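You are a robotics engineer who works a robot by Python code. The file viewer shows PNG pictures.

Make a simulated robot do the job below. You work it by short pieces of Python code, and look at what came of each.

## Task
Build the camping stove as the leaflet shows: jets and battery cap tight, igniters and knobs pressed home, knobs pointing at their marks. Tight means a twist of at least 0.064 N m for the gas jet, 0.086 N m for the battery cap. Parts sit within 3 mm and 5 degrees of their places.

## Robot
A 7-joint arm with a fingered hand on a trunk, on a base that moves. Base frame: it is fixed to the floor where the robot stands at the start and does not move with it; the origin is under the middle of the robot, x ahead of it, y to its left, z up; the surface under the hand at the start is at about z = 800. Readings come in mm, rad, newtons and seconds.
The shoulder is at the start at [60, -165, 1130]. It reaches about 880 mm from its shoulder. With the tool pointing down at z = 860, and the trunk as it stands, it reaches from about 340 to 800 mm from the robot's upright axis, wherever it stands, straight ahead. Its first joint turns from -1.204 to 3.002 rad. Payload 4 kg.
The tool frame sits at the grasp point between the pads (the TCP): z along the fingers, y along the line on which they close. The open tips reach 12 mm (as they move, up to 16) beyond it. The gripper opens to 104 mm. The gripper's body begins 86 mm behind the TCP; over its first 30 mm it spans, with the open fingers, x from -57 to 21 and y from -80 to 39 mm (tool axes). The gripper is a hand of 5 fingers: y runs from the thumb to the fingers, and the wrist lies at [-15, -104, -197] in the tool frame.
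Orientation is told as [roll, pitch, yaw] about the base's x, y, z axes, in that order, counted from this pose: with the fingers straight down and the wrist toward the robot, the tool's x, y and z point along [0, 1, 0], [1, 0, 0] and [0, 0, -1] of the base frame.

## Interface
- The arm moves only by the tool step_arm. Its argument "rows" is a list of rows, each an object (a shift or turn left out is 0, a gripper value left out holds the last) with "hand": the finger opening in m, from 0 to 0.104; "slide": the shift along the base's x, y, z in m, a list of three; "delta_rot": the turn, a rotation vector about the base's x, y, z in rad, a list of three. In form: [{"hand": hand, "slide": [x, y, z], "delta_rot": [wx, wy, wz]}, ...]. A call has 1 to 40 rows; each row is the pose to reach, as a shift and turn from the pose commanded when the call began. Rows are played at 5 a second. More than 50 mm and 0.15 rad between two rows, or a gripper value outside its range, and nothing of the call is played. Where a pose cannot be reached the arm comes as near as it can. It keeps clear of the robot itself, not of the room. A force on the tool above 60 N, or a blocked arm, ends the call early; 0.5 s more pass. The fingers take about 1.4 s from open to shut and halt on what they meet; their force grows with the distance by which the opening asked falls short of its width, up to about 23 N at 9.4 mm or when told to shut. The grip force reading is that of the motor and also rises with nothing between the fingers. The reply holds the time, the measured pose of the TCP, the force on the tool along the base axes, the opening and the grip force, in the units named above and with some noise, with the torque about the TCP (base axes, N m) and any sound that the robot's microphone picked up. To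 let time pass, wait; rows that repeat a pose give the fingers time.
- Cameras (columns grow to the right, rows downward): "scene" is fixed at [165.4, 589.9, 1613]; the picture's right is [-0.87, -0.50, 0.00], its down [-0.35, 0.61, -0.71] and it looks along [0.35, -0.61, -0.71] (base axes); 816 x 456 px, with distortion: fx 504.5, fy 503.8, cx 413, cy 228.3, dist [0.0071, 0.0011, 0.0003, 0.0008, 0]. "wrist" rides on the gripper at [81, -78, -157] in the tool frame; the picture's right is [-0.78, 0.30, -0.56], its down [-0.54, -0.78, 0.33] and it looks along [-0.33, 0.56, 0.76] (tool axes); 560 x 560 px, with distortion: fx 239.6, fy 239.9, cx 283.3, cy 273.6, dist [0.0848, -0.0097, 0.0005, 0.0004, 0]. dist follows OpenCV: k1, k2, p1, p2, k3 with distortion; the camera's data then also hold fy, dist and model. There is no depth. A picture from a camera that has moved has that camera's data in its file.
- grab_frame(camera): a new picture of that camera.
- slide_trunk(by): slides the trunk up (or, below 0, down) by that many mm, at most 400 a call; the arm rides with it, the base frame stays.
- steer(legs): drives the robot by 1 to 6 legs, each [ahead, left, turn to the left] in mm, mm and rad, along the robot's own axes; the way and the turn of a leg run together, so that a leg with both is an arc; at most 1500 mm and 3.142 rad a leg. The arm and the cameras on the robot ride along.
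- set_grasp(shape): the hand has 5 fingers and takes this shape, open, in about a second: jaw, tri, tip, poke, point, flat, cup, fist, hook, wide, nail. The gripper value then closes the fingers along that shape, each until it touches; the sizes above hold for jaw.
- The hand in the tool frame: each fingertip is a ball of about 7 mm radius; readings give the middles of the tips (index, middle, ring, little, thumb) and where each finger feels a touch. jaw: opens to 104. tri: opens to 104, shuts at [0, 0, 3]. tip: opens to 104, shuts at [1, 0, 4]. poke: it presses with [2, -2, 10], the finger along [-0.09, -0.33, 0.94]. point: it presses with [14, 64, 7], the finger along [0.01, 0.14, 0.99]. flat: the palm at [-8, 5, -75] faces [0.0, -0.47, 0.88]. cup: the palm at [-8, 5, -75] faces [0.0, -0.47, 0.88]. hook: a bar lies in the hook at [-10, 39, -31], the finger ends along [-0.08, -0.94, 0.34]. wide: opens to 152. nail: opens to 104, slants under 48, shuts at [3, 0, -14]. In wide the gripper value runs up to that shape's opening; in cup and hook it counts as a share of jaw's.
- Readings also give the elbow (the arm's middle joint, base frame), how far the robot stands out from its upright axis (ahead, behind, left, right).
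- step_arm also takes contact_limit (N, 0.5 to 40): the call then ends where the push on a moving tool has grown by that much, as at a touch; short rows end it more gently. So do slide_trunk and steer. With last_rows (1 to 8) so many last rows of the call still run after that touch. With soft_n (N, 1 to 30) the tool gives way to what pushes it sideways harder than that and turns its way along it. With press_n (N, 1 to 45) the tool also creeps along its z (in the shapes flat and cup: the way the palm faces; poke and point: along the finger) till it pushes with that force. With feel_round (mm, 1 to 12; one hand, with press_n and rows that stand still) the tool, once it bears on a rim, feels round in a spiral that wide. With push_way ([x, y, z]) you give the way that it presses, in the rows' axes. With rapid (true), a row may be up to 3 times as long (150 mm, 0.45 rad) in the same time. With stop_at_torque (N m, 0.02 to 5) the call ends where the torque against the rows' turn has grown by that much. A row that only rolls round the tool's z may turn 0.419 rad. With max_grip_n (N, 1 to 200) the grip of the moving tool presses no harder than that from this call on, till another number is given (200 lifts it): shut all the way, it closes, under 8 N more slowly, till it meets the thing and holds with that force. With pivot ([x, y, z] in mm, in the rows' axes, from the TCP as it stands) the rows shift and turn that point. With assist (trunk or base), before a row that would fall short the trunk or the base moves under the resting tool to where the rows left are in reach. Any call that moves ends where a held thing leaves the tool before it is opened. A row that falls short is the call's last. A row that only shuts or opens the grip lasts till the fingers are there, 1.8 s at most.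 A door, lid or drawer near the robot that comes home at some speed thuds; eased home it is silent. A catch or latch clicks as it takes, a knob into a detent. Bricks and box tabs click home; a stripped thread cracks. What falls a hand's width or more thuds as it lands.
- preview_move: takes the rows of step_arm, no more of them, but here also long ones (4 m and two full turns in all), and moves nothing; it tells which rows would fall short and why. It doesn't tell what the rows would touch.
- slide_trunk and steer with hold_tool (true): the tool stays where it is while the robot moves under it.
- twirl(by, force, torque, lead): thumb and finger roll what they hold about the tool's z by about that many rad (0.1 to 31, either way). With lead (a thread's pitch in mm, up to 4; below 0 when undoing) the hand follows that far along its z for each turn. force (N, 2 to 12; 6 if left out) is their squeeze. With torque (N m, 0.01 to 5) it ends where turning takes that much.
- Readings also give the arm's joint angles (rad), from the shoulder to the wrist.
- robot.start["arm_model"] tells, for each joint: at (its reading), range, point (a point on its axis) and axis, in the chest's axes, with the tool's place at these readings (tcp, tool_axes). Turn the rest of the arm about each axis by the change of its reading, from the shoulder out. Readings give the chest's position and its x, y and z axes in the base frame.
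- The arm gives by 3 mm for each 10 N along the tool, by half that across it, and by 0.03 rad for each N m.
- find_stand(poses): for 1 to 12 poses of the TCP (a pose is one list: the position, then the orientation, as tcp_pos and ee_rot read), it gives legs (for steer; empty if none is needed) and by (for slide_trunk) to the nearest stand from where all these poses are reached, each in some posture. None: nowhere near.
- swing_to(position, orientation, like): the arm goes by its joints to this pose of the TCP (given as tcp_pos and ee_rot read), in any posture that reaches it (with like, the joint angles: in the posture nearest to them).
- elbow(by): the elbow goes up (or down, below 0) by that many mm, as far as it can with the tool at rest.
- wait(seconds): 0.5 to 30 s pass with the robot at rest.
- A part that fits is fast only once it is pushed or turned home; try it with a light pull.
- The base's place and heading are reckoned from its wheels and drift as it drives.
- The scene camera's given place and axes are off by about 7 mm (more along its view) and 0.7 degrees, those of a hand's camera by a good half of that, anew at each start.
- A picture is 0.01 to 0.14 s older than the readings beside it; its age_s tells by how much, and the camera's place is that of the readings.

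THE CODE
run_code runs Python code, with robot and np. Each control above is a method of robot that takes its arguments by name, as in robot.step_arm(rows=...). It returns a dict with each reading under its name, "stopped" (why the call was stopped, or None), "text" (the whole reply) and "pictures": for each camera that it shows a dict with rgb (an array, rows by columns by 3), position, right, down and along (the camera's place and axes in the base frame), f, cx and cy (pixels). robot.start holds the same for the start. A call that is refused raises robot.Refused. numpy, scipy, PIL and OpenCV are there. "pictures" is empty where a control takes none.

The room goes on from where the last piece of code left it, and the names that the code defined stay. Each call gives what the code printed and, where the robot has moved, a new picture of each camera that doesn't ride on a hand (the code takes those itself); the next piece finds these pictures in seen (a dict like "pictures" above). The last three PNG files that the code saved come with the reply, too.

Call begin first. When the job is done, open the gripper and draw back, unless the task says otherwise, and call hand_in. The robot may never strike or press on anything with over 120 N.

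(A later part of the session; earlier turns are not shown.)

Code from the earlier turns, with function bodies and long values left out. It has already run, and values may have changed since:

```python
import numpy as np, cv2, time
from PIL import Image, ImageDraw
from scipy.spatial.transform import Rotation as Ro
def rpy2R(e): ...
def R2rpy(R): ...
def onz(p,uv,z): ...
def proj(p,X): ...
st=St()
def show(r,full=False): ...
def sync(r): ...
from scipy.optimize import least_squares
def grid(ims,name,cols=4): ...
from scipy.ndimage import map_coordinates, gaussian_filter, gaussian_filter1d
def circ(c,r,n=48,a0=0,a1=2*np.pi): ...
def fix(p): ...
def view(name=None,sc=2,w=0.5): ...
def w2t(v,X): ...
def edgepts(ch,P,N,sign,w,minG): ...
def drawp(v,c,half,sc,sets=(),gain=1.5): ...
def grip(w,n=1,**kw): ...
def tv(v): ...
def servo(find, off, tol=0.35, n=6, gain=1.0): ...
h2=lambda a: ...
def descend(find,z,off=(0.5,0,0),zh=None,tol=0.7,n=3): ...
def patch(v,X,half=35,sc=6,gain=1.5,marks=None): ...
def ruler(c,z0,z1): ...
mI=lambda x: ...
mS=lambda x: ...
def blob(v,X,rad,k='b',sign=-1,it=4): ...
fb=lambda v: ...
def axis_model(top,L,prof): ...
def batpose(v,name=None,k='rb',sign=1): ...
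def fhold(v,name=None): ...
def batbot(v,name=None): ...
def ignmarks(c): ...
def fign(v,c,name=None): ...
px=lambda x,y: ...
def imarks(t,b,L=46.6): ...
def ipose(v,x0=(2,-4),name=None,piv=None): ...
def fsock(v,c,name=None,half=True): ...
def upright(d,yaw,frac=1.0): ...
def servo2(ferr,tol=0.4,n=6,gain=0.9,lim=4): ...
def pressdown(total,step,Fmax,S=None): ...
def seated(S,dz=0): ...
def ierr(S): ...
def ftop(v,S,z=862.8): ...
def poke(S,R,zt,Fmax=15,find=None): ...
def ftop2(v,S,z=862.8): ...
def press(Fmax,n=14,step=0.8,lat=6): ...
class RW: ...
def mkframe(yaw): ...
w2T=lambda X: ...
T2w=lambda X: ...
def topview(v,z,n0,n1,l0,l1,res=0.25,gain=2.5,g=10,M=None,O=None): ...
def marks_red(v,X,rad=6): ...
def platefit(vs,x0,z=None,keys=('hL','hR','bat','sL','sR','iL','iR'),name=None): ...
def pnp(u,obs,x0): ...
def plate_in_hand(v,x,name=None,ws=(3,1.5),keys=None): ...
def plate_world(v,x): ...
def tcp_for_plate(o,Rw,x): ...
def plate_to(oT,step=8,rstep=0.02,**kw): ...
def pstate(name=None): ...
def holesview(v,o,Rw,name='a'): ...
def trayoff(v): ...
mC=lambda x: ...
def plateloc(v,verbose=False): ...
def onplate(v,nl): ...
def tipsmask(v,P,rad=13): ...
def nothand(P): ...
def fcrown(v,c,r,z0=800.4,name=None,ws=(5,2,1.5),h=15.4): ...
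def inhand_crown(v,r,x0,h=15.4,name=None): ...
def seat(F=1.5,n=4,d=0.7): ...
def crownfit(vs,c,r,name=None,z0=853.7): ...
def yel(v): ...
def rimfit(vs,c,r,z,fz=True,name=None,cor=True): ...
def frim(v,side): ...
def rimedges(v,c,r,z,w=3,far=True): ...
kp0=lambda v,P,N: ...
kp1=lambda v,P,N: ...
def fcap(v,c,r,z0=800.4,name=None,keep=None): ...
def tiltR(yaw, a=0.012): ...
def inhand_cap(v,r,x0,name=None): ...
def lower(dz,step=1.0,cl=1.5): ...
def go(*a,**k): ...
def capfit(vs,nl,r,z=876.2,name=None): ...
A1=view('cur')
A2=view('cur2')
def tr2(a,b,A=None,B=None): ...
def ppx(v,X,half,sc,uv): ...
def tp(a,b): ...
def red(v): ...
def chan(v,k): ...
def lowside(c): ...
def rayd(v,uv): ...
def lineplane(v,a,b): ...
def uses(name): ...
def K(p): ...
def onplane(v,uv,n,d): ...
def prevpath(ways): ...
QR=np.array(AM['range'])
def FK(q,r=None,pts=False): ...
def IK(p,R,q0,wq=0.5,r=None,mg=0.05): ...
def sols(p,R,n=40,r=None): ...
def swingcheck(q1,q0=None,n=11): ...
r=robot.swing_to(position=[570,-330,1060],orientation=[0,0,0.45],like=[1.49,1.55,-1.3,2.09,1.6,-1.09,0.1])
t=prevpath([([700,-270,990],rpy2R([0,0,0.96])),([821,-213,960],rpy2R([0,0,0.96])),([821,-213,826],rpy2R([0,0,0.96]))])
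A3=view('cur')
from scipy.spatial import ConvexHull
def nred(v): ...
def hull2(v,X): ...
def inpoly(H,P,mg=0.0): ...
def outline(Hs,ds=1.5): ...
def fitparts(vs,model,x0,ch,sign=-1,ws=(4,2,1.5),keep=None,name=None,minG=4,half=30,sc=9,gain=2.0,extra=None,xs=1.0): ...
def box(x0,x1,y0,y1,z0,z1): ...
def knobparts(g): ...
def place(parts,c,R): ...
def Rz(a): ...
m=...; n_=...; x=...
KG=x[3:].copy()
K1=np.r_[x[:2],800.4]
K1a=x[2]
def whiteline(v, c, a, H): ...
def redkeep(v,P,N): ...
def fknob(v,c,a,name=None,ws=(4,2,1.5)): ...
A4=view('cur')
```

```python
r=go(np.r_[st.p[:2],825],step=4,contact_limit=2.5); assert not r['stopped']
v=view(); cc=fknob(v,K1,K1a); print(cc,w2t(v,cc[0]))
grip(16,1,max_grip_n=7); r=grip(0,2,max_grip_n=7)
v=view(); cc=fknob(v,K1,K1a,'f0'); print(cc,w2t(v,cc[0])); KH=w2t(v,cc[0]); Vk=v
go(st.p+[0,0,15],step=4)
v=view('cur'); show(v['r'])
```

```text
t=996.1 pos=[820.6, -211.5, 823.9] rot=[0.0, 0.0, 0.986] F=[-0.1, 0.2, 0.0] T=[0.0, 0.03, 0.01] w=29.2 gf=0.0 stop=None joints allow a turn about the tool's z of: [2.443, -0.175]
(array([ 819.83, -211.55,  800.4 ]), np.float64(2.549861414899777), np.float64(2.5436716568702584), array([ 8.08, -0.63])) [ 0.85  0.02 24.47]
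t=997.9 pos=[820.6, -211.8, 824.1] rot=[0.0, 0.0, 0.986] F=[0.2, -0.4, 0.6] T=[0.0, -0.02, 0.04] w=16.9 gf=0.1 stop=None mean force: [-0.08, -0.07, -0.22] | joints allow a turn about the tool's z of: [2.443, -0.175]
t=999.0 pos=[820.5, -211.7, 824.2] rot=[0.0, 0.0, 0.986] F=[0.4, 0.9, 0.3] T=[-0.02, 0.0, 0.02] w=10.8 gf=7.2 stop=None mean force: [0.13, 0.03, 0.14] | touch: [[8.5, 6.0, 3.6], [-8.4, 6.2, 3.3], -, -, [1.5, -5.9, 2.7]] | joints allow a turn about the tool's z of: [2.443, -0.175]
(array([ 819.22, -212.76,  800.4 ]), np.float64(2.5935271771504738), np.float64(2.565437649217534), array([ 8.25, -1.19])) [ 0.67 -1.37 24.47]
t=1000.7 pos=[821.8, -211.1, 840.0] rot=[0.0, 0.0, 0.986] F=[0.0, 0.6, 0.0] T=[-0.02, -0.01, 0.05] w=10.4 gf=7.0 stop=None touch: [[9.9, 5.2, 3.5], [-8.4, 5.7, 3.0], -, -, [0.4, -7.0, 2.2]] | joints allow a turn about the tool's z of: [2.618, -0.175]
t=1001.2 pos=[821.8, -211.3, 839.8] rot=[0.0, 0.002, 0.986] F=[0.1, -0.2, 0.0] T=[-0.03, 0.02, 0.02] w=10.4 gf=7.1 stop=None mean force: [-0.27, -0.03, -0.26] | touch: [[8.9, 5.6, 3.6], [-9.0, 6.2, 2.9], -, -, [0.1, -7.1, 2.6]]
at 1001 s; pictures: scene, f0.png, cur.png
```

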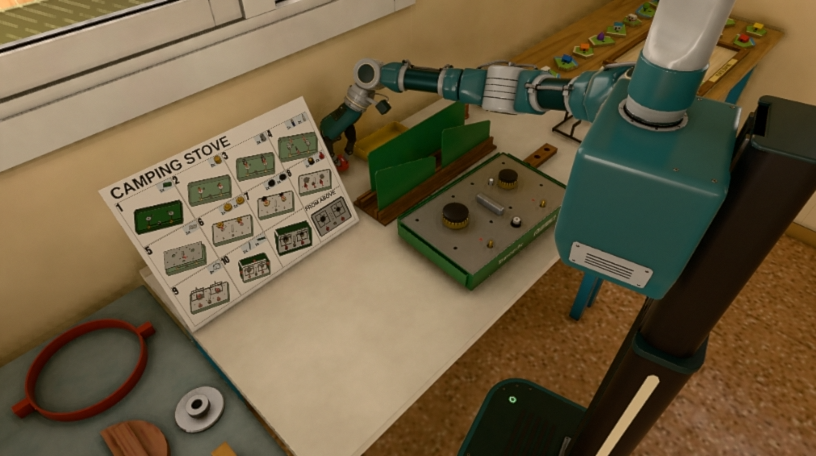

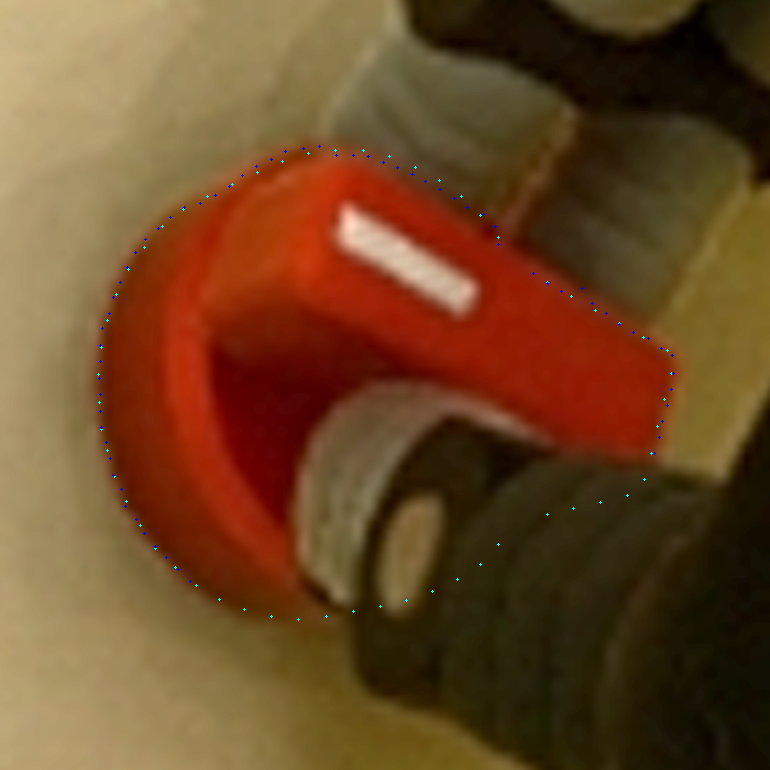

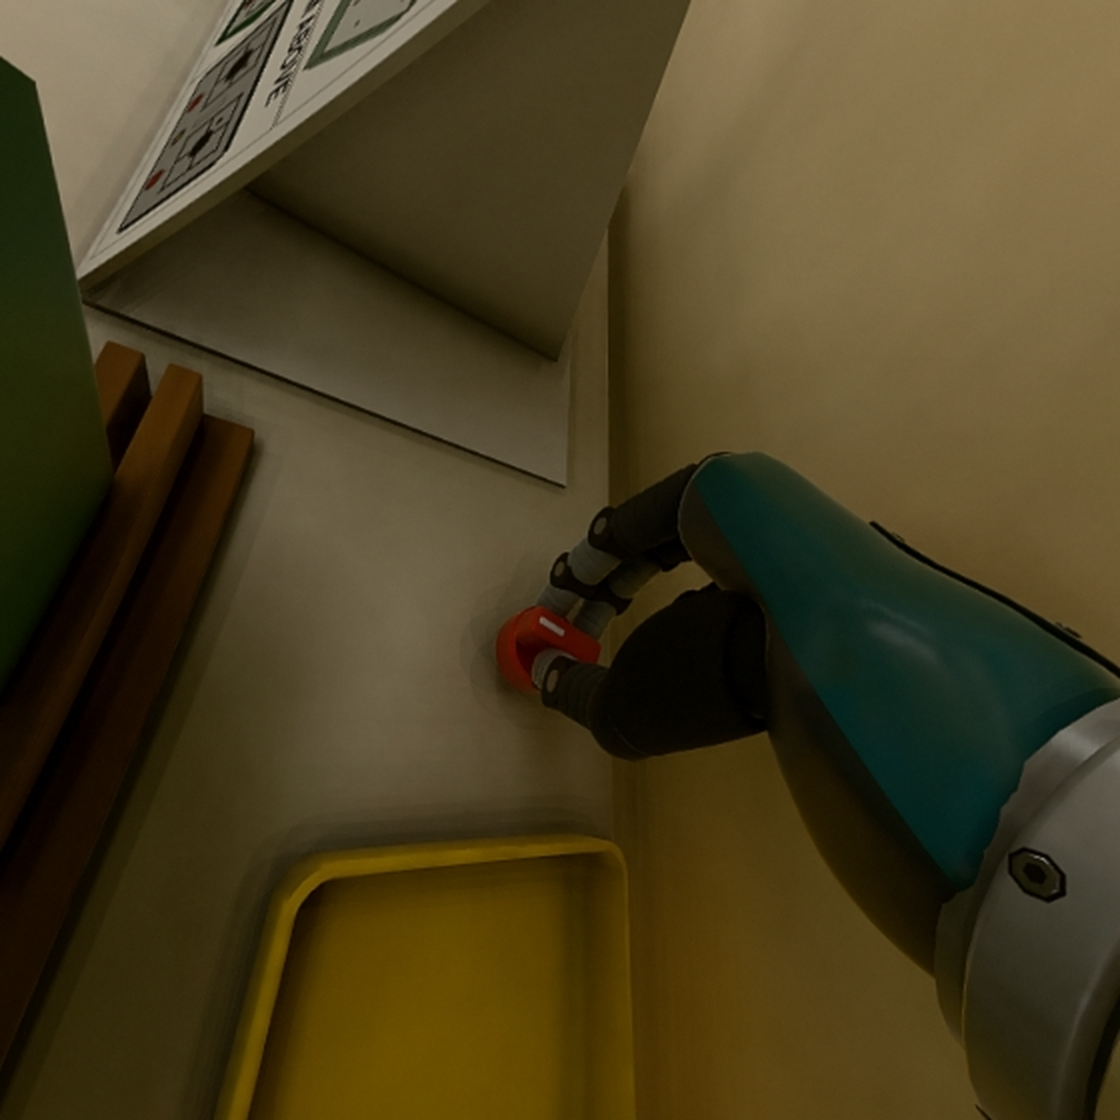

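```python
go([812,-216,900],step=15); go([790,-225,985],step=20)
go([600,-250,990],rpy2R([0,0,0.5]),step=25,rstep=0.08)
v=view('cur'); print(v['r']['joint angles'],v['r']['chest position'])
VL=T2w([-102.1,90.3,0]); VR=T2w([-102.1,-90.3,0]); print(VL,VR)
def fakestand(x,y,z,h=0.0):
    return {'chest position':[x,y,z],'chest axes':Rz(h).T.tolist()}
def track(ways,q,r,n=8):
    # follow a way with the least joint motion and keep away from the joint ends
    worst=9; p0,R0=FK(q,r); y0=R2rpy(R0)[2]; E=0
    for p,yw in ways:
        for s in np.linspace(0,1,n+1)[1:]:
            q,e=IK(p0+(np.array(p,float)-p0)*s,rpy2R([0,0,y0+(yw-y0)*s]),q*0.9+0.1*QR.mean(1),1.0,r); E=max(E,e)
            worst=min(worst,(q-QR[:,0]).min(),(QR[:,1]-q).min())
        p0=np.array(p,float); y0=yw
    return q,worst,E
q0=np.array(v['r']['joint angles'])
for stand in ((0,0,1300),(-40,0,1250),(-40,-60,1250),(-40,60,1250),(-80,-60,1200),(-80,-150,1200)):
    rr=fakestand(*stand)
    for V_,nm in ((VL,'L'),(VR,'R')):
        q,w,E=track([([450,-200,960],0.3),(np.r_[V_[:2],900],-1.87),(np.r_[V_[:2],872],-1.87)],q0,rr)
        print(stand,nm,q,round(w,2),round(E,1))
```

```text
t=1002.5 pos=[810.1, -217.2, 901.0] rot=[-0.002, 0.0, 0.986] F=[0.6, 0.3, 0.0] T=[0.0, -0.01, -0.03] w=10.4 gf=7.1 stop=None touch: [[9.2, 6.3, 4.2], [-8.9, 6.1, 3.4], -, -, [0.3, -7.2, 3.2]] | joints allow a turn about the tool's z of: [2.793, -0.349]
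t=1004.1 pos=[789.8, -225.0, 985.6] rot=[0.0, 0.0, 0.986] F=[0.7, -0.2, -0.4] T=[-0.03, 0.0, -0.04] w=10.4 gf=7.1 stop=None touch: [[9.4, 6.0, 3.8], [-9.6, 6.4, 3.2], -, -, [-0.4, -6.0, 3.2]] | joints allow a turn about the tool's z of: [3.142, -0.698]
t=1006.2 pos=[598.1, -250.1, 991.0] rot=[0.0, 0.007, 0.499] F=[-0.3, 0.7, 0.5] T=[0.01, 0.02, 0.03] w=10.8 gf=6.8 stop=None touch: [[9.8, 6.2, 2.5], [-8.9, 5.9, 2.5], -, -, [-0.4, -6.9, 2.8]] | joints allow a turn about the tool's z of: [2.443, -3.316]
[0.956, 1.288, -0.906, 2.133, 1.283, -1.101, 0.305] [119.9, -32.8, 1200.7]
[ 373.45 -111.56    0.  ] [ 320.07 -284.09    0.  ]
(0, 0, 1300) L [ 0.92  0.61 -1.48  1.82  1.   -1.96  2.95] 0.05 53.5
(0, 0, 1300) R [ 0.68  1.05 -1.34  2.11  0.8  -1.96  2.95] 0.05 5.6
(-40, 0, 1250) L [ 1.19  0.56 -1.62  1.75  1.22 -1.96  2.95] 0.05 46.4
(-40, 0, 1250) R [ 1.03  1.05 -1.54  2.09  1.   -1.96  2.95] 0.05 4.1
(-40, -60, 1250) L [ 1.22  0.37 -1.67  1.6   1.31 -1.96  2.95] 0.05 58.5
(-40, -60, 1250) R [ 1.03  0.95 -1.52  2.08  1.05 -1.96  2.95] 0.05 28.5
(-40, 60, 1250) L [ 1.16  0.72 -1.61  1.85  1.15 -1.96  2.95] 0.05 29.7
(-40, 60, 1250) R [ 0.72  1.17 -1.18  2.06  0.85 -1.96  2.72] 0.05 0.0
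(-80, -60, 1200) L [ 1.94 -0.03 -2.52  1.57  2.13 -1.35  2.95] 0.05 20.0
(-80, -60, 1200) R [ 1.34  0.89 -1.7   2.01  1.25 -1.96  2.95] 0.05 20.3
(-80, -150, 1200) L [ 1.92 -0.28 -2.52  1.37  2.31 -1.39  2.95] 0.05 16.5
(-80, -150, 1200) R [ 1.35  0.67 -1.69  1.89  1.36 -1.96  2.95] 0.05 50.1
at 1007 s; pictures: scene, cur.png
```

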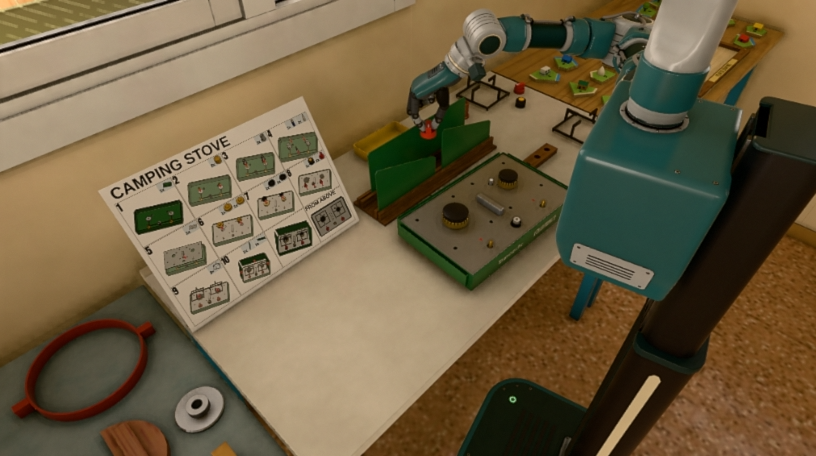

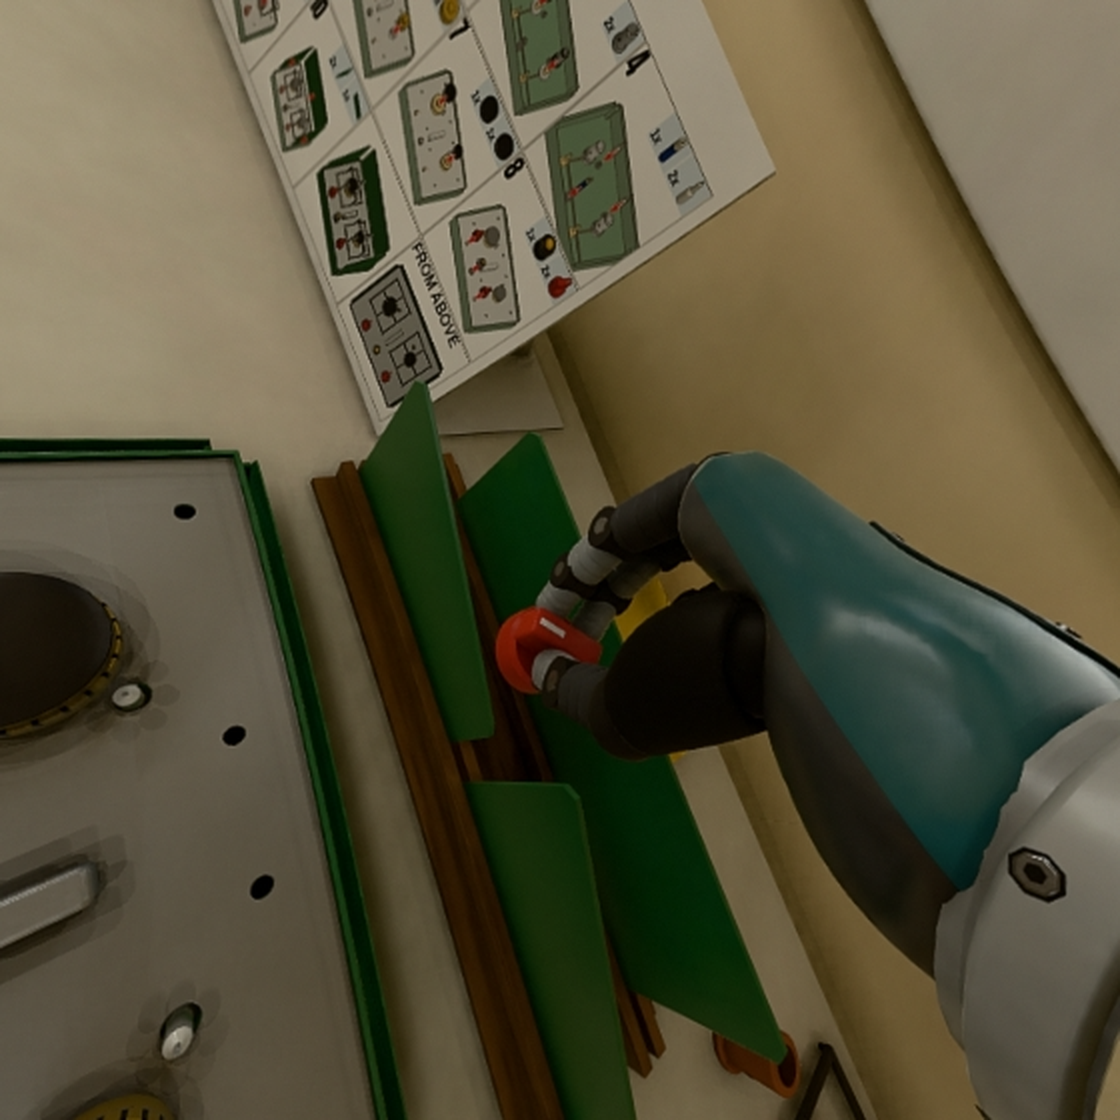

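```python
for stand in ((0,100,1250,-0.6),(30,100,1250,-0.9),(50,150,1250,-0.9),(0,50,1250,-0.9),(50,200,1250,-0.6),(80,200,1250,-0.9)):
    rr=fakestand(*stand)
    for V_,nm in ((VL,'L'),(VR,'R')):
        qq,e=IK(np.array([stand[0],stand[1],0])+Rz(stand[3])@[450,-200,960],rpy2R([0,0,stand[3]+0.2]),q0,0.5,rr)
        q,w,E=track([(np.r_[V_[:2],900],-1.87),(np.r_[V_[:2],872],-1.87)],qq,rr)
        print(stand,nm,q,round(w,2),round(E,1),np.round(FK(q,rr,True)[2][3]))
```

```text
(0, 100, 1250, -0.6) L [ 1.29  0.11 -1.82  1.68  1.11 -1.96  2.9 ] 0.05 0.0 [ 217. -264. 1152.]
(0, 100, 1250, -0.6) R [ 1.11  0.6  -1.56  1.83  0.76 -1.96  2.48] 0.05 0.0 [  75. -359. 1122.]
(30, 100, 1250, -0.9) L [ 1.27 -0.16 -1.87  1.61  1.05 -1.96  2.81] 0.05 0.0 [ 194. -249. 1147.]
(30, 100, 1250, -0.9) R [ 1.12  0.32 -1.61  1.75  0.68 -1.96  2.36] 0.05 0.0 [  57. -333. 1108.]
(50, 150, 1250, -0.9) L [ 1.26 -0.   -1.83  1.7   0.98 -1.96  2.73] 0.05 0.0 [ 178. -236. 1143.]
(50, 150, 1250, -0.9) R [ 0.99  0.42 -1.41  1.74  0.51 -1.96  2.14] 0.05 0.0 [  33. -282. 1079.]
(0, 50, 1250, -0.9) L [ 1.26 -0.33 -1.88  1.46  1.09 -1.96  2.82] 0.05 0.0 [ 196. -251. 1147.]
(0, 50, 1250, -0.9) R [ 1.19  0.16 -1.71  1.68  0.8  -1.96  2.5 ] 0.05 0.0 [  80. -364. 1124.]
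(50, 200, 1250, -0.6) L [ 1.24  0.44 -1.76  1.87  0.94 -1.96  2.75] 0.05 0.0 [ 182. -239. 1145.]
(50, 200, 1250, -0.6) R [ 0.67  0.76 -0.95  1.84  0.38 -1.96  1.99] 0.05 0.0 [  23. -246. 1057.]
(80, 200, 1250, -0.9) L [ 1.24  0.17 -1.8   1.8   0.89 -1.96  2.64] 0.05 0.0 [ 159. -220. 1137.]
(80, 200, 1250, -0.9) R [ 0.74  0.46 -1.03  1.75  0.22 -1.96  1.8 ] 0.05 0.0 [  19. -201. 1027.]
at 1007 s; pictures: none, as the robot has not moved
```

```python
for stand in ((0,0,1250,0),(30,-30,1250,0),(0,60,1250,0),(-20,-60,1250,0)):
    rr=fakestand(*stand)
    for S_,y1 in (([470,50],-0.5),([470,50],-0.8),([450,90],-0.6)):
        qq,e=IK(np.array([500,-200,960.]),rpy2R([0,0,0.3]),q0,0.5,rr)
        q1,w1,E1=track([(S_+[900],y1),(S_+[825],y1)],qq,rr)
        q2,w2,E2=track([(S_+[880],y1),(S_+[880],y1+np.pi),(S_+[825],y1+np.pi)],q1,rr)
        q3,w3,E3=track([(S_+[920],y1+np.pi),(np.r_[VL[:2],900],1.27),(np.r_[VL[:2],872],1.27)],q2,rr)
        print(stand,S_,y1,q1,q2,q3,np.round([w1,w2,w3],2),np.round([E1,E2,E3],1))
```

```text
(0, 0, 1250, 0) [470, 50] -0.5 [ 0.21 -0.1  -0.7   1.73 -0.54 -1.68  1.08] [ 0.79  0.09 -0.84  1.09  1.23 -1.85 -1.87] [ 0.29  1.01 -0.69  2.14  1.25 -1.02 -0.52] [0.05 0.11 0.05] [0. 0. 0.]
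(0, 0, 1250, 0) [470, 50] -0.8 [ 0.81  0.16 -1.39  1.62  0.26 -1.96  2.04] [ 0.79  0.21 -0.93  1.22  1.37 -1.63 -1.58] [ 0.31  1.02 -0.71  2.14  1.25 -1.01 -0.51] [0.05 0.05 0.19] [0. 0. 0.]
(0, 0, 1250, 0) [450, 90] -0.6 [ 0.66  0.09 -1.3   1.65  0.03 -1.93  1.78] [ 0.8   0.1  -0.97  1.16  1.33 -1.71 -1.68] [ 0.3   1.01 -0.7   2.14  1.25 -1.01 -0.52] [0.05 0.05 0.11] [0. 0. 0.]
(30, -30, 1250, 0) [470, 50] -0.5 [ 0.56  0.12 -1.21  1.74 -0.08 -1.89  1.61] [ 0.77  0.09 -0.93  1.19  1.28 -1.8  -1.75] [ 0.3   1.   -0.78  2.24  1.12 -1.   -0.37] [0.05 0.07 0.06] [0. 0. 0.]
(30, -30, 1250, 0) [470, 50] -0.8 [ 0.96  0.1  -1.61  1.63  0.48 -1.96  2.28] [ 0.78  0.21 -1.02  1.32  1.39 -1.57 -1.47] [ 0.33  1.02 -0.82  2.24  1.12 -0.98 -0.36] [0.05 0.05 0.22] [0. 0. 0.]
(30, -30, 1250, 0) [450, 90] -0.6 [ 0.83  0.04 -1.53  1.64  0.26 -1.96  2.04] [ 0.79  0.08 -1.05  1.24  1.35 -1.65 -1.58] [ 0.32  1.01 -0.8   2.24  1.12 -0.98 -0.36] [0.05 0.05 0.17] [0. 0. 0.]
(0, 60, 1250, 0) [470, 50] -0.5 [ 0.33  0.21 -0.85  1.85 -0.24 -1.75  1.27] [ 0.77  0.23 -0.84  1.19  1.29 -1.87 -1.9 ] [ 0.16  1.14 -0.54  2.09  1.44 -0.97 -0.72] [0.05 0.1  0.05] [0. 0. 0.]
(0, 60, 1250, 0) [470, 50] -0.8 [ 0.7   0.31 -1.26  1.75  0.15 -1.95  1.91] [ 0.76  0.34 -0.9   1.29  1.42 -1.66 -1.63] [ 0.16  1.14 -0.54  2.09  1.44 -0.97 -0.72] [0.05 0.05 0.16] [0. 0. 0.]
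(0, 60, 1250, 0) [450, 90] -0.6 [ 0.58  0.23 -1.19  1.8  -0.02 -1.91  1.68] [ 0.75  0.22 -0.89  1.27  1.32 -1.78 -1.72] [ 0.15  1.13 -0.53  2.09  1.43 -0.98 -0.72] [0.05 0.05 0.08] [0. 0. 0.]
(-20, -60, 1250, 0) [470, 50] -0.5 [ 0.46 -0.09 -0.96  1.52 -0.31 -1.76  1.36] [ 0.86 -0.12 -0.77  0.81  1.09 -1.83 -1.94] [ 0.4   0.81 -0.77  2.09  1.1  -1.13 -0.4 ] [0.05 0.15 0.05] [0. 0. 0.]
(-20, -60, 1250, 0) [470, 50] -0.8 [ 0.74 -0.05 -1.26  1.39  0.08 -1.93  1.9 ] [ 0.83  0.01 -0.87  1.    1.25 -1.64 -1.62] [ 0.42  0.82 -0.79  2.09  1.11 -1.11 -0.39] [0.05 0.05 0.18] [0. 0. 0.]
(-20, -60, 1250, 0) [450, 90] -0.6 [ 0.6  -0.13 -1.17  1.41 -0.14 -1.87  1.65] [ 0.83 -0.15 -0.81  0.88  1.12 -1.74 -1.77] [ 0.4   0.8  -0.77  2.09  1.1  -1.13 -0.4 ] [0.05 0.1  0.09] [0. 0. 0.]
at 1007 s; pictures: none, as the robot has not moved
```

```python
def steer(legs,**k):
    r=robot.steer(legs=legs,**k); st.last=r; show(r); print(r['robot x, y, heading']); r=robot.wait(seconds=0.5); st.last=r; sync(r); return r
def trunk(by,**k):
    r=robot.slide_trunk(by=by,**k); st.last=r; show(r); r=robot.wait(seconds=0.5); st.last=r; sync(r); print(r['chest position']); return r
steer([[-110,45,0]]); trunk(50)
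S_=np.array([470,40.])
t=prevpath([(np.r_[S_,920],rpy2R([0,0,-0.55])),(np.r_[S_,825],rpy2R([0,0,-0.55])),(np.r_[S_,880],rpy2R([0,0,-0.55])),(np.r_[S_,880],rpy2R([0,0,1.0])),(np.r_[S_,880],rpy2R([0,0,2.59])),(np.r_[S_,825],rpy2R([0,0,2.59]))])
print(w2T(np.r_[S_,0]))
```

```text
t=1008.4 pos=[489.6, -202.9, 992.5] rot=[0.0, -0.003, 0.503] F=[-0.1, -0.5, -0.6] T=[0.01, 0.01, -0.02] w=10.8 gf=7.1 stop=None touch: [[8.9, 5.8, 3.0], [-9.7, 5.8, 2.7], -, -, [0.2, -7.2, 3.5]]
[10.6, 15.5, -0.009]
t=1010.1 pos=[489.2, -203.4, 1038.8] rot=[0.002, -0.003, 0.503] F=[0.8, -0.1, -0.1] T=[-0.02, 0.01, 0.01] w=10.8 gf=7.0 stop=None touch: [[9.5, 6.4, 3.6], [-8.8, 5.6, 2.6], -, -, [-0.5, -6.5, 3.2]]
[11.2, 12.5, 1247.1]
every row is in reach
[-54.65 263.63   0.  ]
at 1011 s; pictures: scene
```

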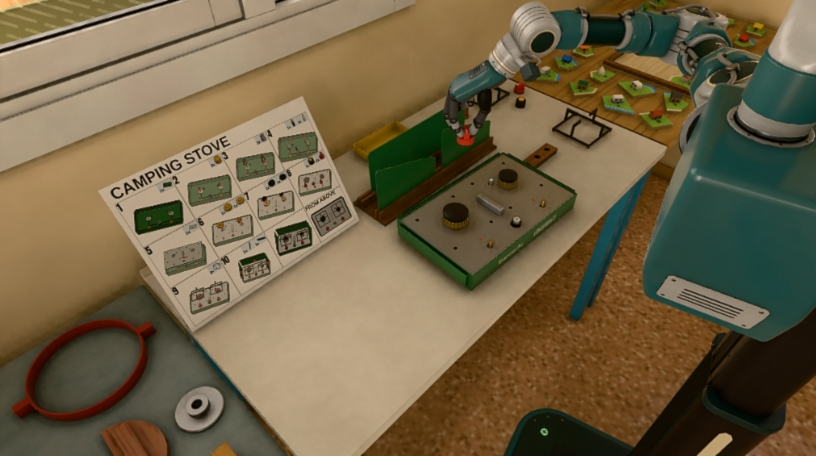

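```python
S_=np.array([476,62.])
t=prevpath([(np.r_[S_,930],rpy2R([0,0,-0.55])),(np.r_[S_,825],rpy2R([0,0,-0.55])),(np.r_[S_,880],rpy2R([0,0,-0.55])),(np.r_[S_,880],rpy2R([0,0,1.0])),(np.r_[S_,880],rpy2R([0,0,2.59])),(np.r_[S_,825],rpy2R([0,0,2.59]))])
assert 'every row' in t
go(np.r_[S_,930],rpy2R([0,0,-0.55]),step=25,rstep=0.08)
go(np.r_[S_,833],step=18)
r=lower(14,1.2,1.8)
v=view(); print(v['p'],v['r']['mean force'],v['r']['joint angles'],v['r']['elbow'])
grip(32,1); sync(st.last)
go(np.r_[S_,885],step=12)
v=view('cur'); cc=fknob(v,np.r_[S_,800.4],-0.55+np.pi/2,'f0'); print(cc)
```

```text
every row is in reach
t=1014.5 pos=[476.1, 62.3, 931.5] rot=[0.0, 0.001, -0.552] F=[0.0, 0.3, 0.3] T=[0.0, 0.03, 0.0] w=10.8 gf=7.2 stop=None touch: [[8.6, 6.5, 3.0], [-8.6, 5.4, 3.1], -, -, [-0.1, -5.9, 2.6]] | joints allow a turn about the tool's z of: [0.873, -4.887]
t=1016.2 pos=[477.9, 62.9, 832.8] rot=[-0.002, 0.001, -0.552] F=[-0.8, -0.5, 0.0] T=[-0.02, -0.01, 0.01] w=10.8 gf=7.1 stop=None touch: [[9.2, 6.0, 3.3], [-9.5, 5.7, 3.0], -, -, [0.2, -6.1, 2.0]] | joints allow a turn about the tool's z of: [1.047, -1.745]
t=1018.8 pos=[477.5, 63.1, 825.4] rot=[0.0, 0.001, -0.552] F=[1.2, -0.5, 2.0] T=[-0.02, 0.03, 0.0] w=10.9 gf=7.3 stop=stopped in row 10: the force on the tool changed by as much as was asked; the commanded pose now lies on the row's line, as far along as the tool got touch: [[8.8, 6.3, 3.0], [-9.2, 5.4, 3.5], -, -, [1.1, -7.3, 2.9]] | joints allow a turn about the tool's z of: [1.047, -1.92] | stopped in row 10: the force on the tool changed by as much as was asked; the commanded pose now lies on the row's line, as far along as the tool got
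[477.5, 63.1, 825.4] [1.2, -0.5, 2.0] stopped in row 10: the force on the tool changed by as much as was asked; the commanded pose now lies on the row's line, as far along as the tool got
[477.69  62.24 825.14] [0.21, 0.25, 1.09] [1.009, 0.237, -1.653, 1.721, 0.429, -1.778, 2.059] [350.5, -210.6, 1070.8]
t=1020.8 pos=[477.3, 62.7, 825.6] rot=[0.0, 0.001, -0.552] F=[-0.4, 0.2, -1.2] T=[-0.01, 0.0, 0.02] w=33.0 gf=0.1 stop=None mean force: [0.15, 0.13, 0.57] | joints allow a turn about the tool's z of: [1.047, -1.92]
t=1022.3 pos=[476.3, 60.7, 882.9] rot=[0.0, 0.001, -0.552] F=[0.9, 0.0, 0.4] T=[-0.02, -0.03, 0.03] w=33.2 gf=0.0 stop=None joints allow a turn about the tool's z of: [1.047, -1.745]
(array([477.68,  62.85, 800.4 ]), np.float64(1.046708622598578), np.float64(1.0119368293650117), array([ 7.94, -0.65]))
at 1023 s; pictures: scene, cur.png, f0.png
```

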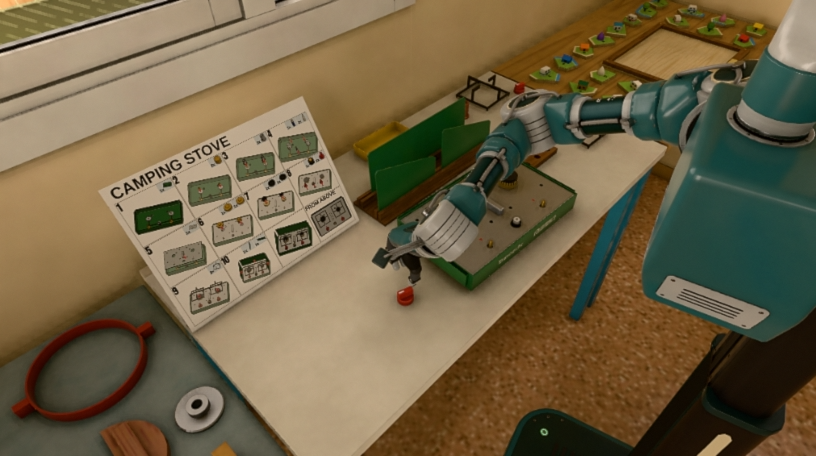

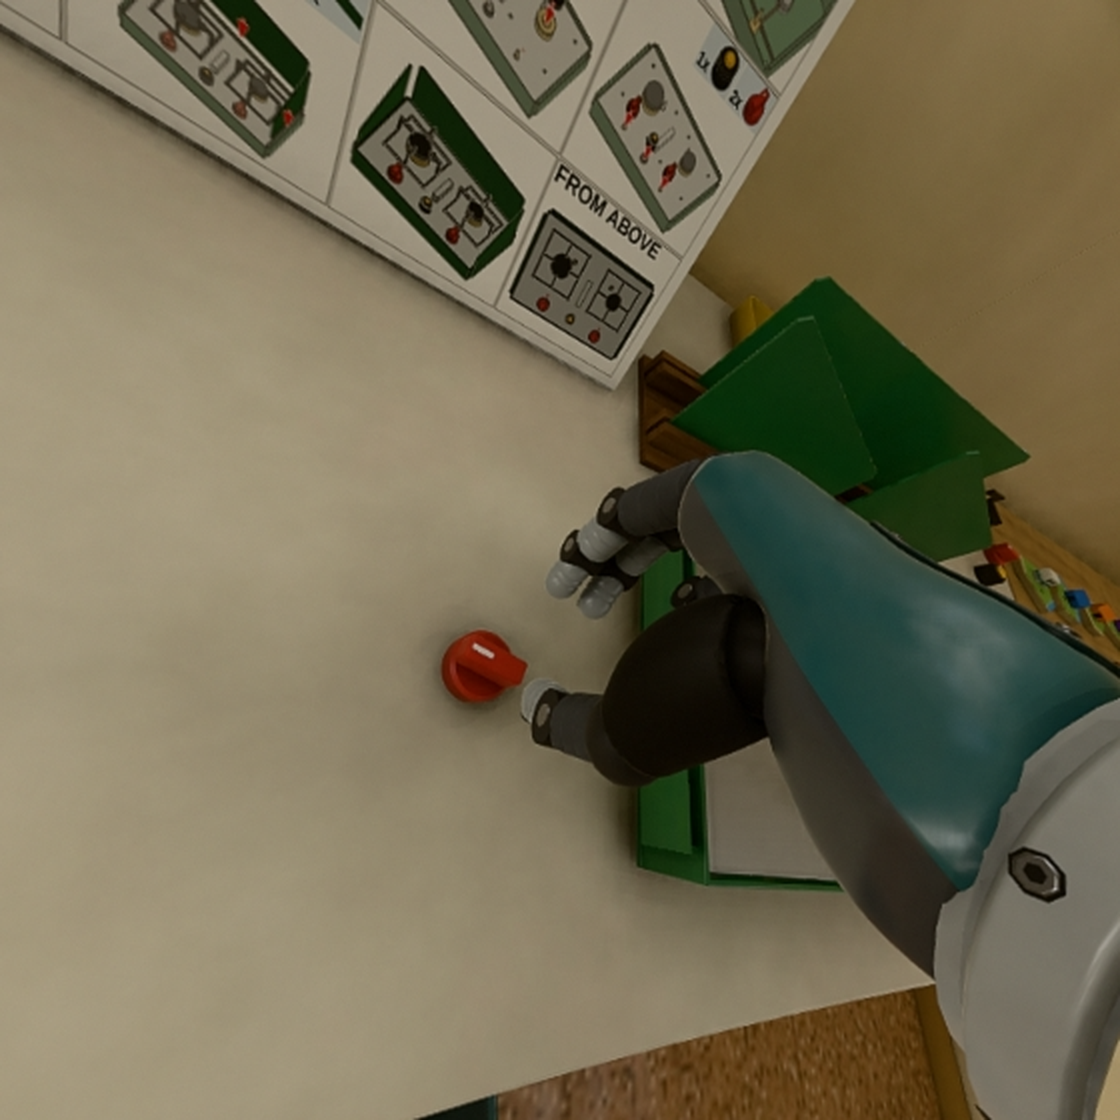

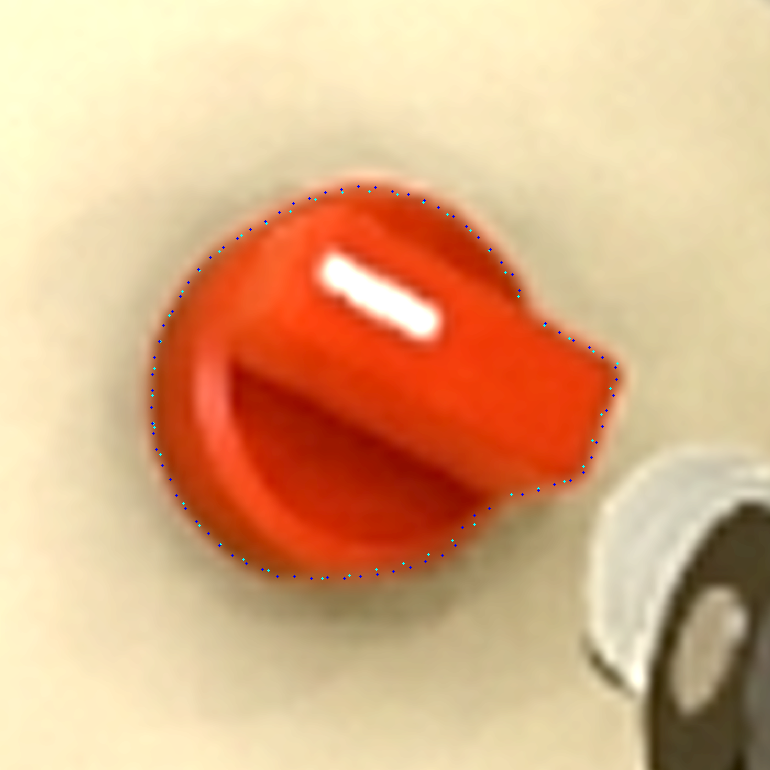

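```python
K1=cc[0]; K1a=1.02; Bs=[v]
for yw in (0.5,1.5,2.59):
    go(np.r_[K1[:2],885],rpy2R([0,0,yw]),rstep=0.12); Bs.append(view()); print(Bs[-1]['r']['joint angles'],Bs[-1]['r']['elbow'],fknob(Bs[-1],K1,K1a))
x,m,n_=fitparts(Bs,lambda x:place(knobparts(x[3:]),np.r_[x[:2],800.4],Rz(x[2])),np.r_[K1[:2],K1a,KG],nred,keep=redkeep,name='f0',half=28,sc=9,xs=[1,1,.05,1,1,1,1,1])
print(x,m,n_)
Image.fromarray(cv2.resize(Bs[-1]['rgb'],None,fx=2,fy=2,interpolation=cv2.INTER_CUBIC)).save('cur.png')
```

```text
t=1024.9 pos=[478.4, 62.0, 883.1] rot=[-0.006, -0.005, 0.504] F=[-0.5, 0.0, 0.1] T=[-0.02, 0.0, 0.03] w=33.2 gf=0.1 stop=None joints allow a turn about the tool's z of: [2.094, -0.698]
[1.243, 0.548, -1.749, 1.993, 0.541, -1.086, 1.218] [352.2, -309.5, 1152.2] (array([477.87,  62.96, 800.4 ]), np.float64(0.99897205409653), np.float64(1.0060690332338431), array([ 9.1 , -0.27]))
t=1027.8 pos=[477.2, 62.9, 883.5] rot=[-0.005, -0.003, 1.505] F=[0.2, -0.4, -0.1] T=[0.0, 0.0, 0.01] w=33.2 gf=0.0 stop=None joints allow a turn about the tool's z of: [0.0, -2.793]
[1.494, 0.529, -1.995, 1.721, 1.744, -0.518, -0.501] [371.0, -306.4, 1222.2] (array([477.59,  63.12, 800.4 ]), np.float64(1.0031286276122526), np.float64(1.0312301244209119), array([9.65, 0.15]))
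t=1030.8 pos=[476.9, 61.4, 882.8] rot=[-0.01, -0.006, 2.596] F=[-0.7, -1.0, 0.0] T=[-0.03, 0.01, -0.04] w=33.2 gf=0.1 stop=None joints allow a turn about the tool's z of: [1.047, -1.571]
[1.353, 0.286, -1.752, 1.257, 2.11, -1.344, -1.77] [392.9, -230.2, 1178.4] (array([477.94,  62.53, 800.4 ]), np.float64(1.0358758271534008), np.float64(1.0222063264406127), array([9.62, 0.38]))
[477.81  62.84   1.03  16.59  10.43  15.47   5.15  27.12] 0.19587596769763688 275
at 1031 s; pictures: scene, f0.png, cur.png
```

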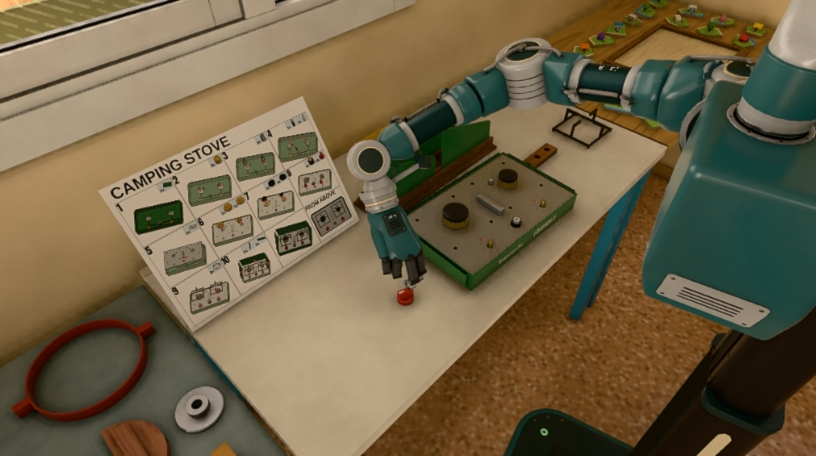

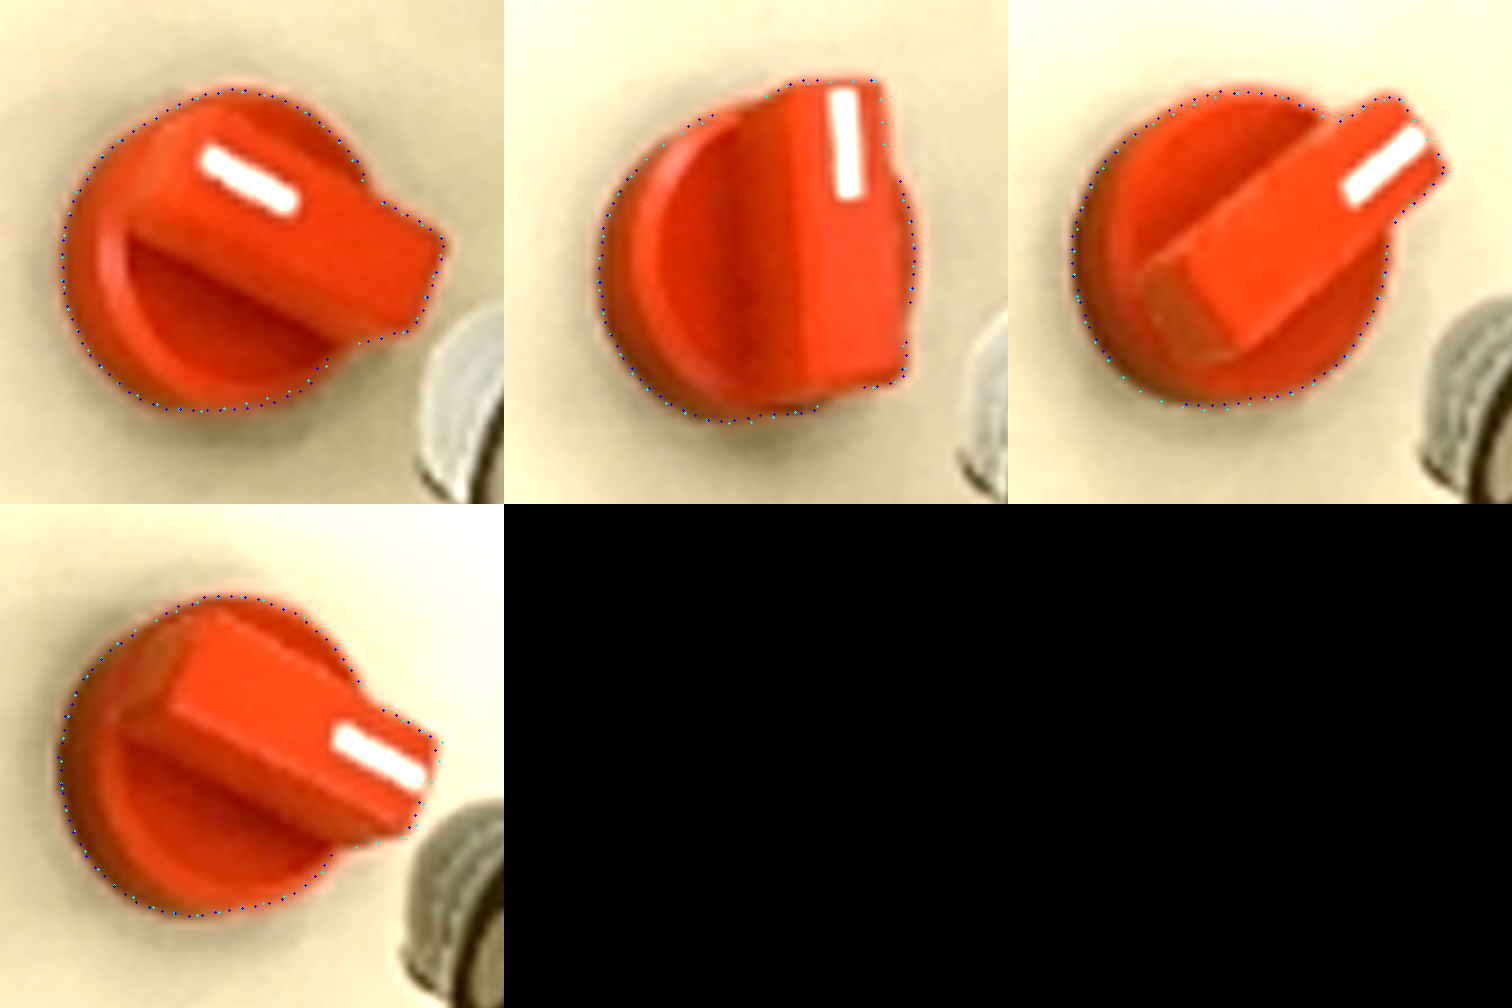

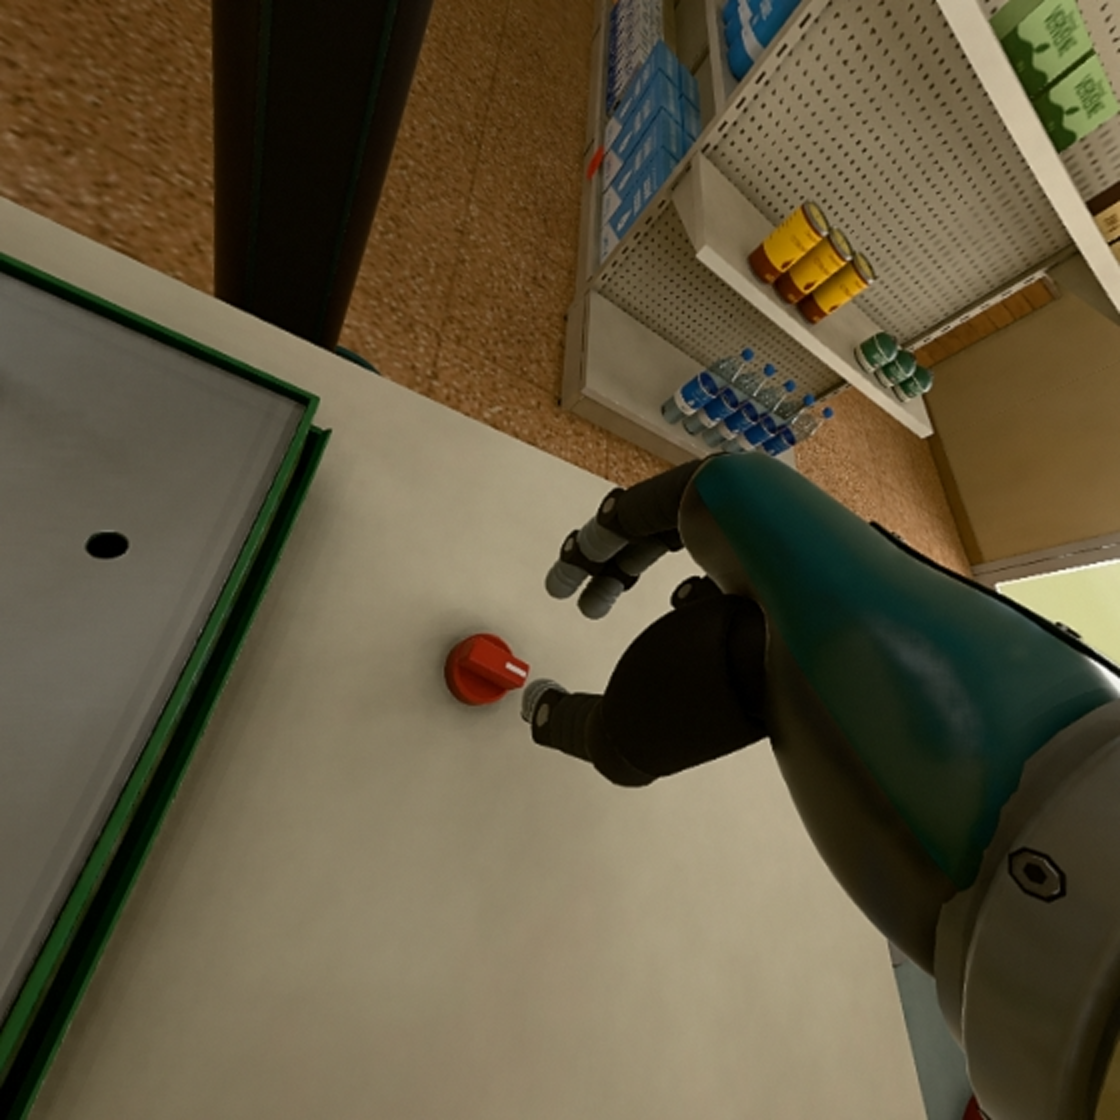

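```python
print('shelf corner',onz(Bs[-1],h2((563,405)),0),onz(Bs[-1],h2((592,60)),0))
KG=x[3:].copy(); K1=np.r_[x[:2],800.4]; K1a=1.022
def pickknob(Kc,Ka,yaw,N=8):
    go(np.r_[Kc[:2],850],rpy2R([0,0,yaw]),step=12,contact_limit=3,hand=30)
    v,e=servo(lambda v:fknob(v,Kc,Ka)[0],np.array([0.3,-0.6,25.]),tol=0.8,n=3)
    r=go(np.r_[st.p[:2],824.3+0.5*(st.p[2]-v['p'][2])],step=5,contact_limit=2.5); assert not r['stopped']
    v,e=servo(lambda v:fknob(v,Kc,Ka)[0],np.array([0.3,-0.6,25.]),tol=0.8,n=3)
    grip(16,1,max_grip_n=N); r=grip(0,2,max_grip_n=N)
    v=view(); cc=fknob(v,Kc,Ka,'f0'); KH=w2t(v,cc[0]); print(cc,KH,R2rpy(v['Rt']))
    go(st.p+[0,0,15],step=4); return KH,v
KH,Vk=pickknob(K1,K1a,K1a+np.pi/2)
def knob_in_hand(v,KH,sgn=-1,name=None,tilt=False):
    # tool frame: knob's up is -z; pointer along sgn*x
    u=tv(v); R0=np.diag([1.,-1,-1]) if sgn>0 else np.diag([-1.,1,-1])
    def pose(x):
        Rr=Ro.from_rotvec([x[3],x[4],x[2]] if tilt else [0,0,x[2]]).as_matrix()@R0; return np.r_[x[:2],KH[2]],Rr
    x,m,n_=fitparts([u],lambda x:place(knobparts(KG),*pose(x)),np.r_[KH[:2],0,0,0] if tilt else np.r_[KH[:2],0],nred,keep=lambda v_,P,N:redkeep(v,P,N),name=name,half=35,sc=11,ws=(3,2,1.5),xs=[1,1,.05,.05,.05] if tilt else [1,1,.05])
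    return x,m,n_
v=view('cur'); print(knob_in_hand(v,KH,name='f1'),knob_in_hand(v,KH,tilt=True))
```

```text
shelf corner [-402.74  827.31    0.  ] [-2476.37  1384.88     0.  ]
t=1033.2 pos=[477.7, 63.4, 849.5] rot=[-0.004, 0.001, 2.593] F=[0.3, -0.1, 0.4] T=[0.02, 0.01, -0.01] w=32.0 gf=0.0 stop=None joints allow a turn about the tool's z of: [1.047, -1.571]
servo 0 [477.16  63.82 800.4 ] err [-0.58  0.76] z 849.0 rot [-3.    1.59 -1.24]
servo 1 [477.19  63.39 800.4 ] err [0.21 0.13] z 849.1 rot [-2.98  2.35 -0.86]
t=1036.8 pos=[476.1, 63.0, 823.3] rot=[-0.004, 0.001, 2.595] F=[0.4, 0.6, -0.5] T=[-0.01, 0.0, 0.0] w=32.0 gf=0.0 stop=None joints allow a turn about the tool's z of: [1.047, -1.571]
servo 0 [476.99  63.85 800.4 ] err [1.34 1.51] z 823.5 rot [-3.33  2.02 -0.95]
servo 1 [477.15  62.89 800.4 ] err [-0.57  0.25] z 822.7 rot [-2.53  2.14 -2.6 ]
t=1039.5 pos=[476.5, 63.4, 823.3] rot=[-0.004, 0.001, 2.595] F=[0.5, 0.3, 1.4] T=[0.01, -0.01, 0.0] w=19.9 gf=5.2 stop=None mean force: [-0.04, 0.09, 0.23] | touch: [-, [-4.8, 12.9, 11.3], -, -, [2.0, -15.1, 9.7]] | joints allow a turn about the tool's z of: [1.047, -1.571]
t=1040.2 pos=[476.4, 63.4, 823.4] rot=[-0.004, 0.001, 2.595] F=[-0.3, 0.9, 3.2] T=[-0.03, 0.01, 0.03] w=19.3 gf=4.9 stop=None mean force: [0.05, 0.27, 1.87] | touch: [[4.3, 14.5, 11.2], [-5.5, 13.0, 10.1], -, -, [1.2, -12.3, 7.8]] | joints allow a turn about the tool's z of: [1.047, -1.571]
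(array([475.92,  61.96, 800.4 ]), np.float64(1.0144540497806078), np.float64(0.9903557219183519), array([10.83,  0.45])) [ 1.18 -0.65 22.81] [-0.   -0.    2.59]
t=1042.0 pos=[477.0, 64.6, 838.0] rot=[-0.004, 0.001, 2.593] F=[-1.4, 0.7, -0.2] T=[-0.01, 0.02, -0.03] w=12.8 gf=5.2 stop=None touch: [[8.1, 7.5, 3.6], [-8.9, 6.9, 3.5], -, -, [0.8, -5.3, 2.6]] | joints allow a turn about the tool's z of: [1.047, -1.571]
(array([ 2.58, -0.88, -0.23]), 0.21402112145874075, 61) (array([ 2.6 , -1.68,  0.12,  0.12, -0.02]), 0.12373883762914231, 54)
at 1042 s; pictures: scene, f0.png, cur.png, f1.png
```

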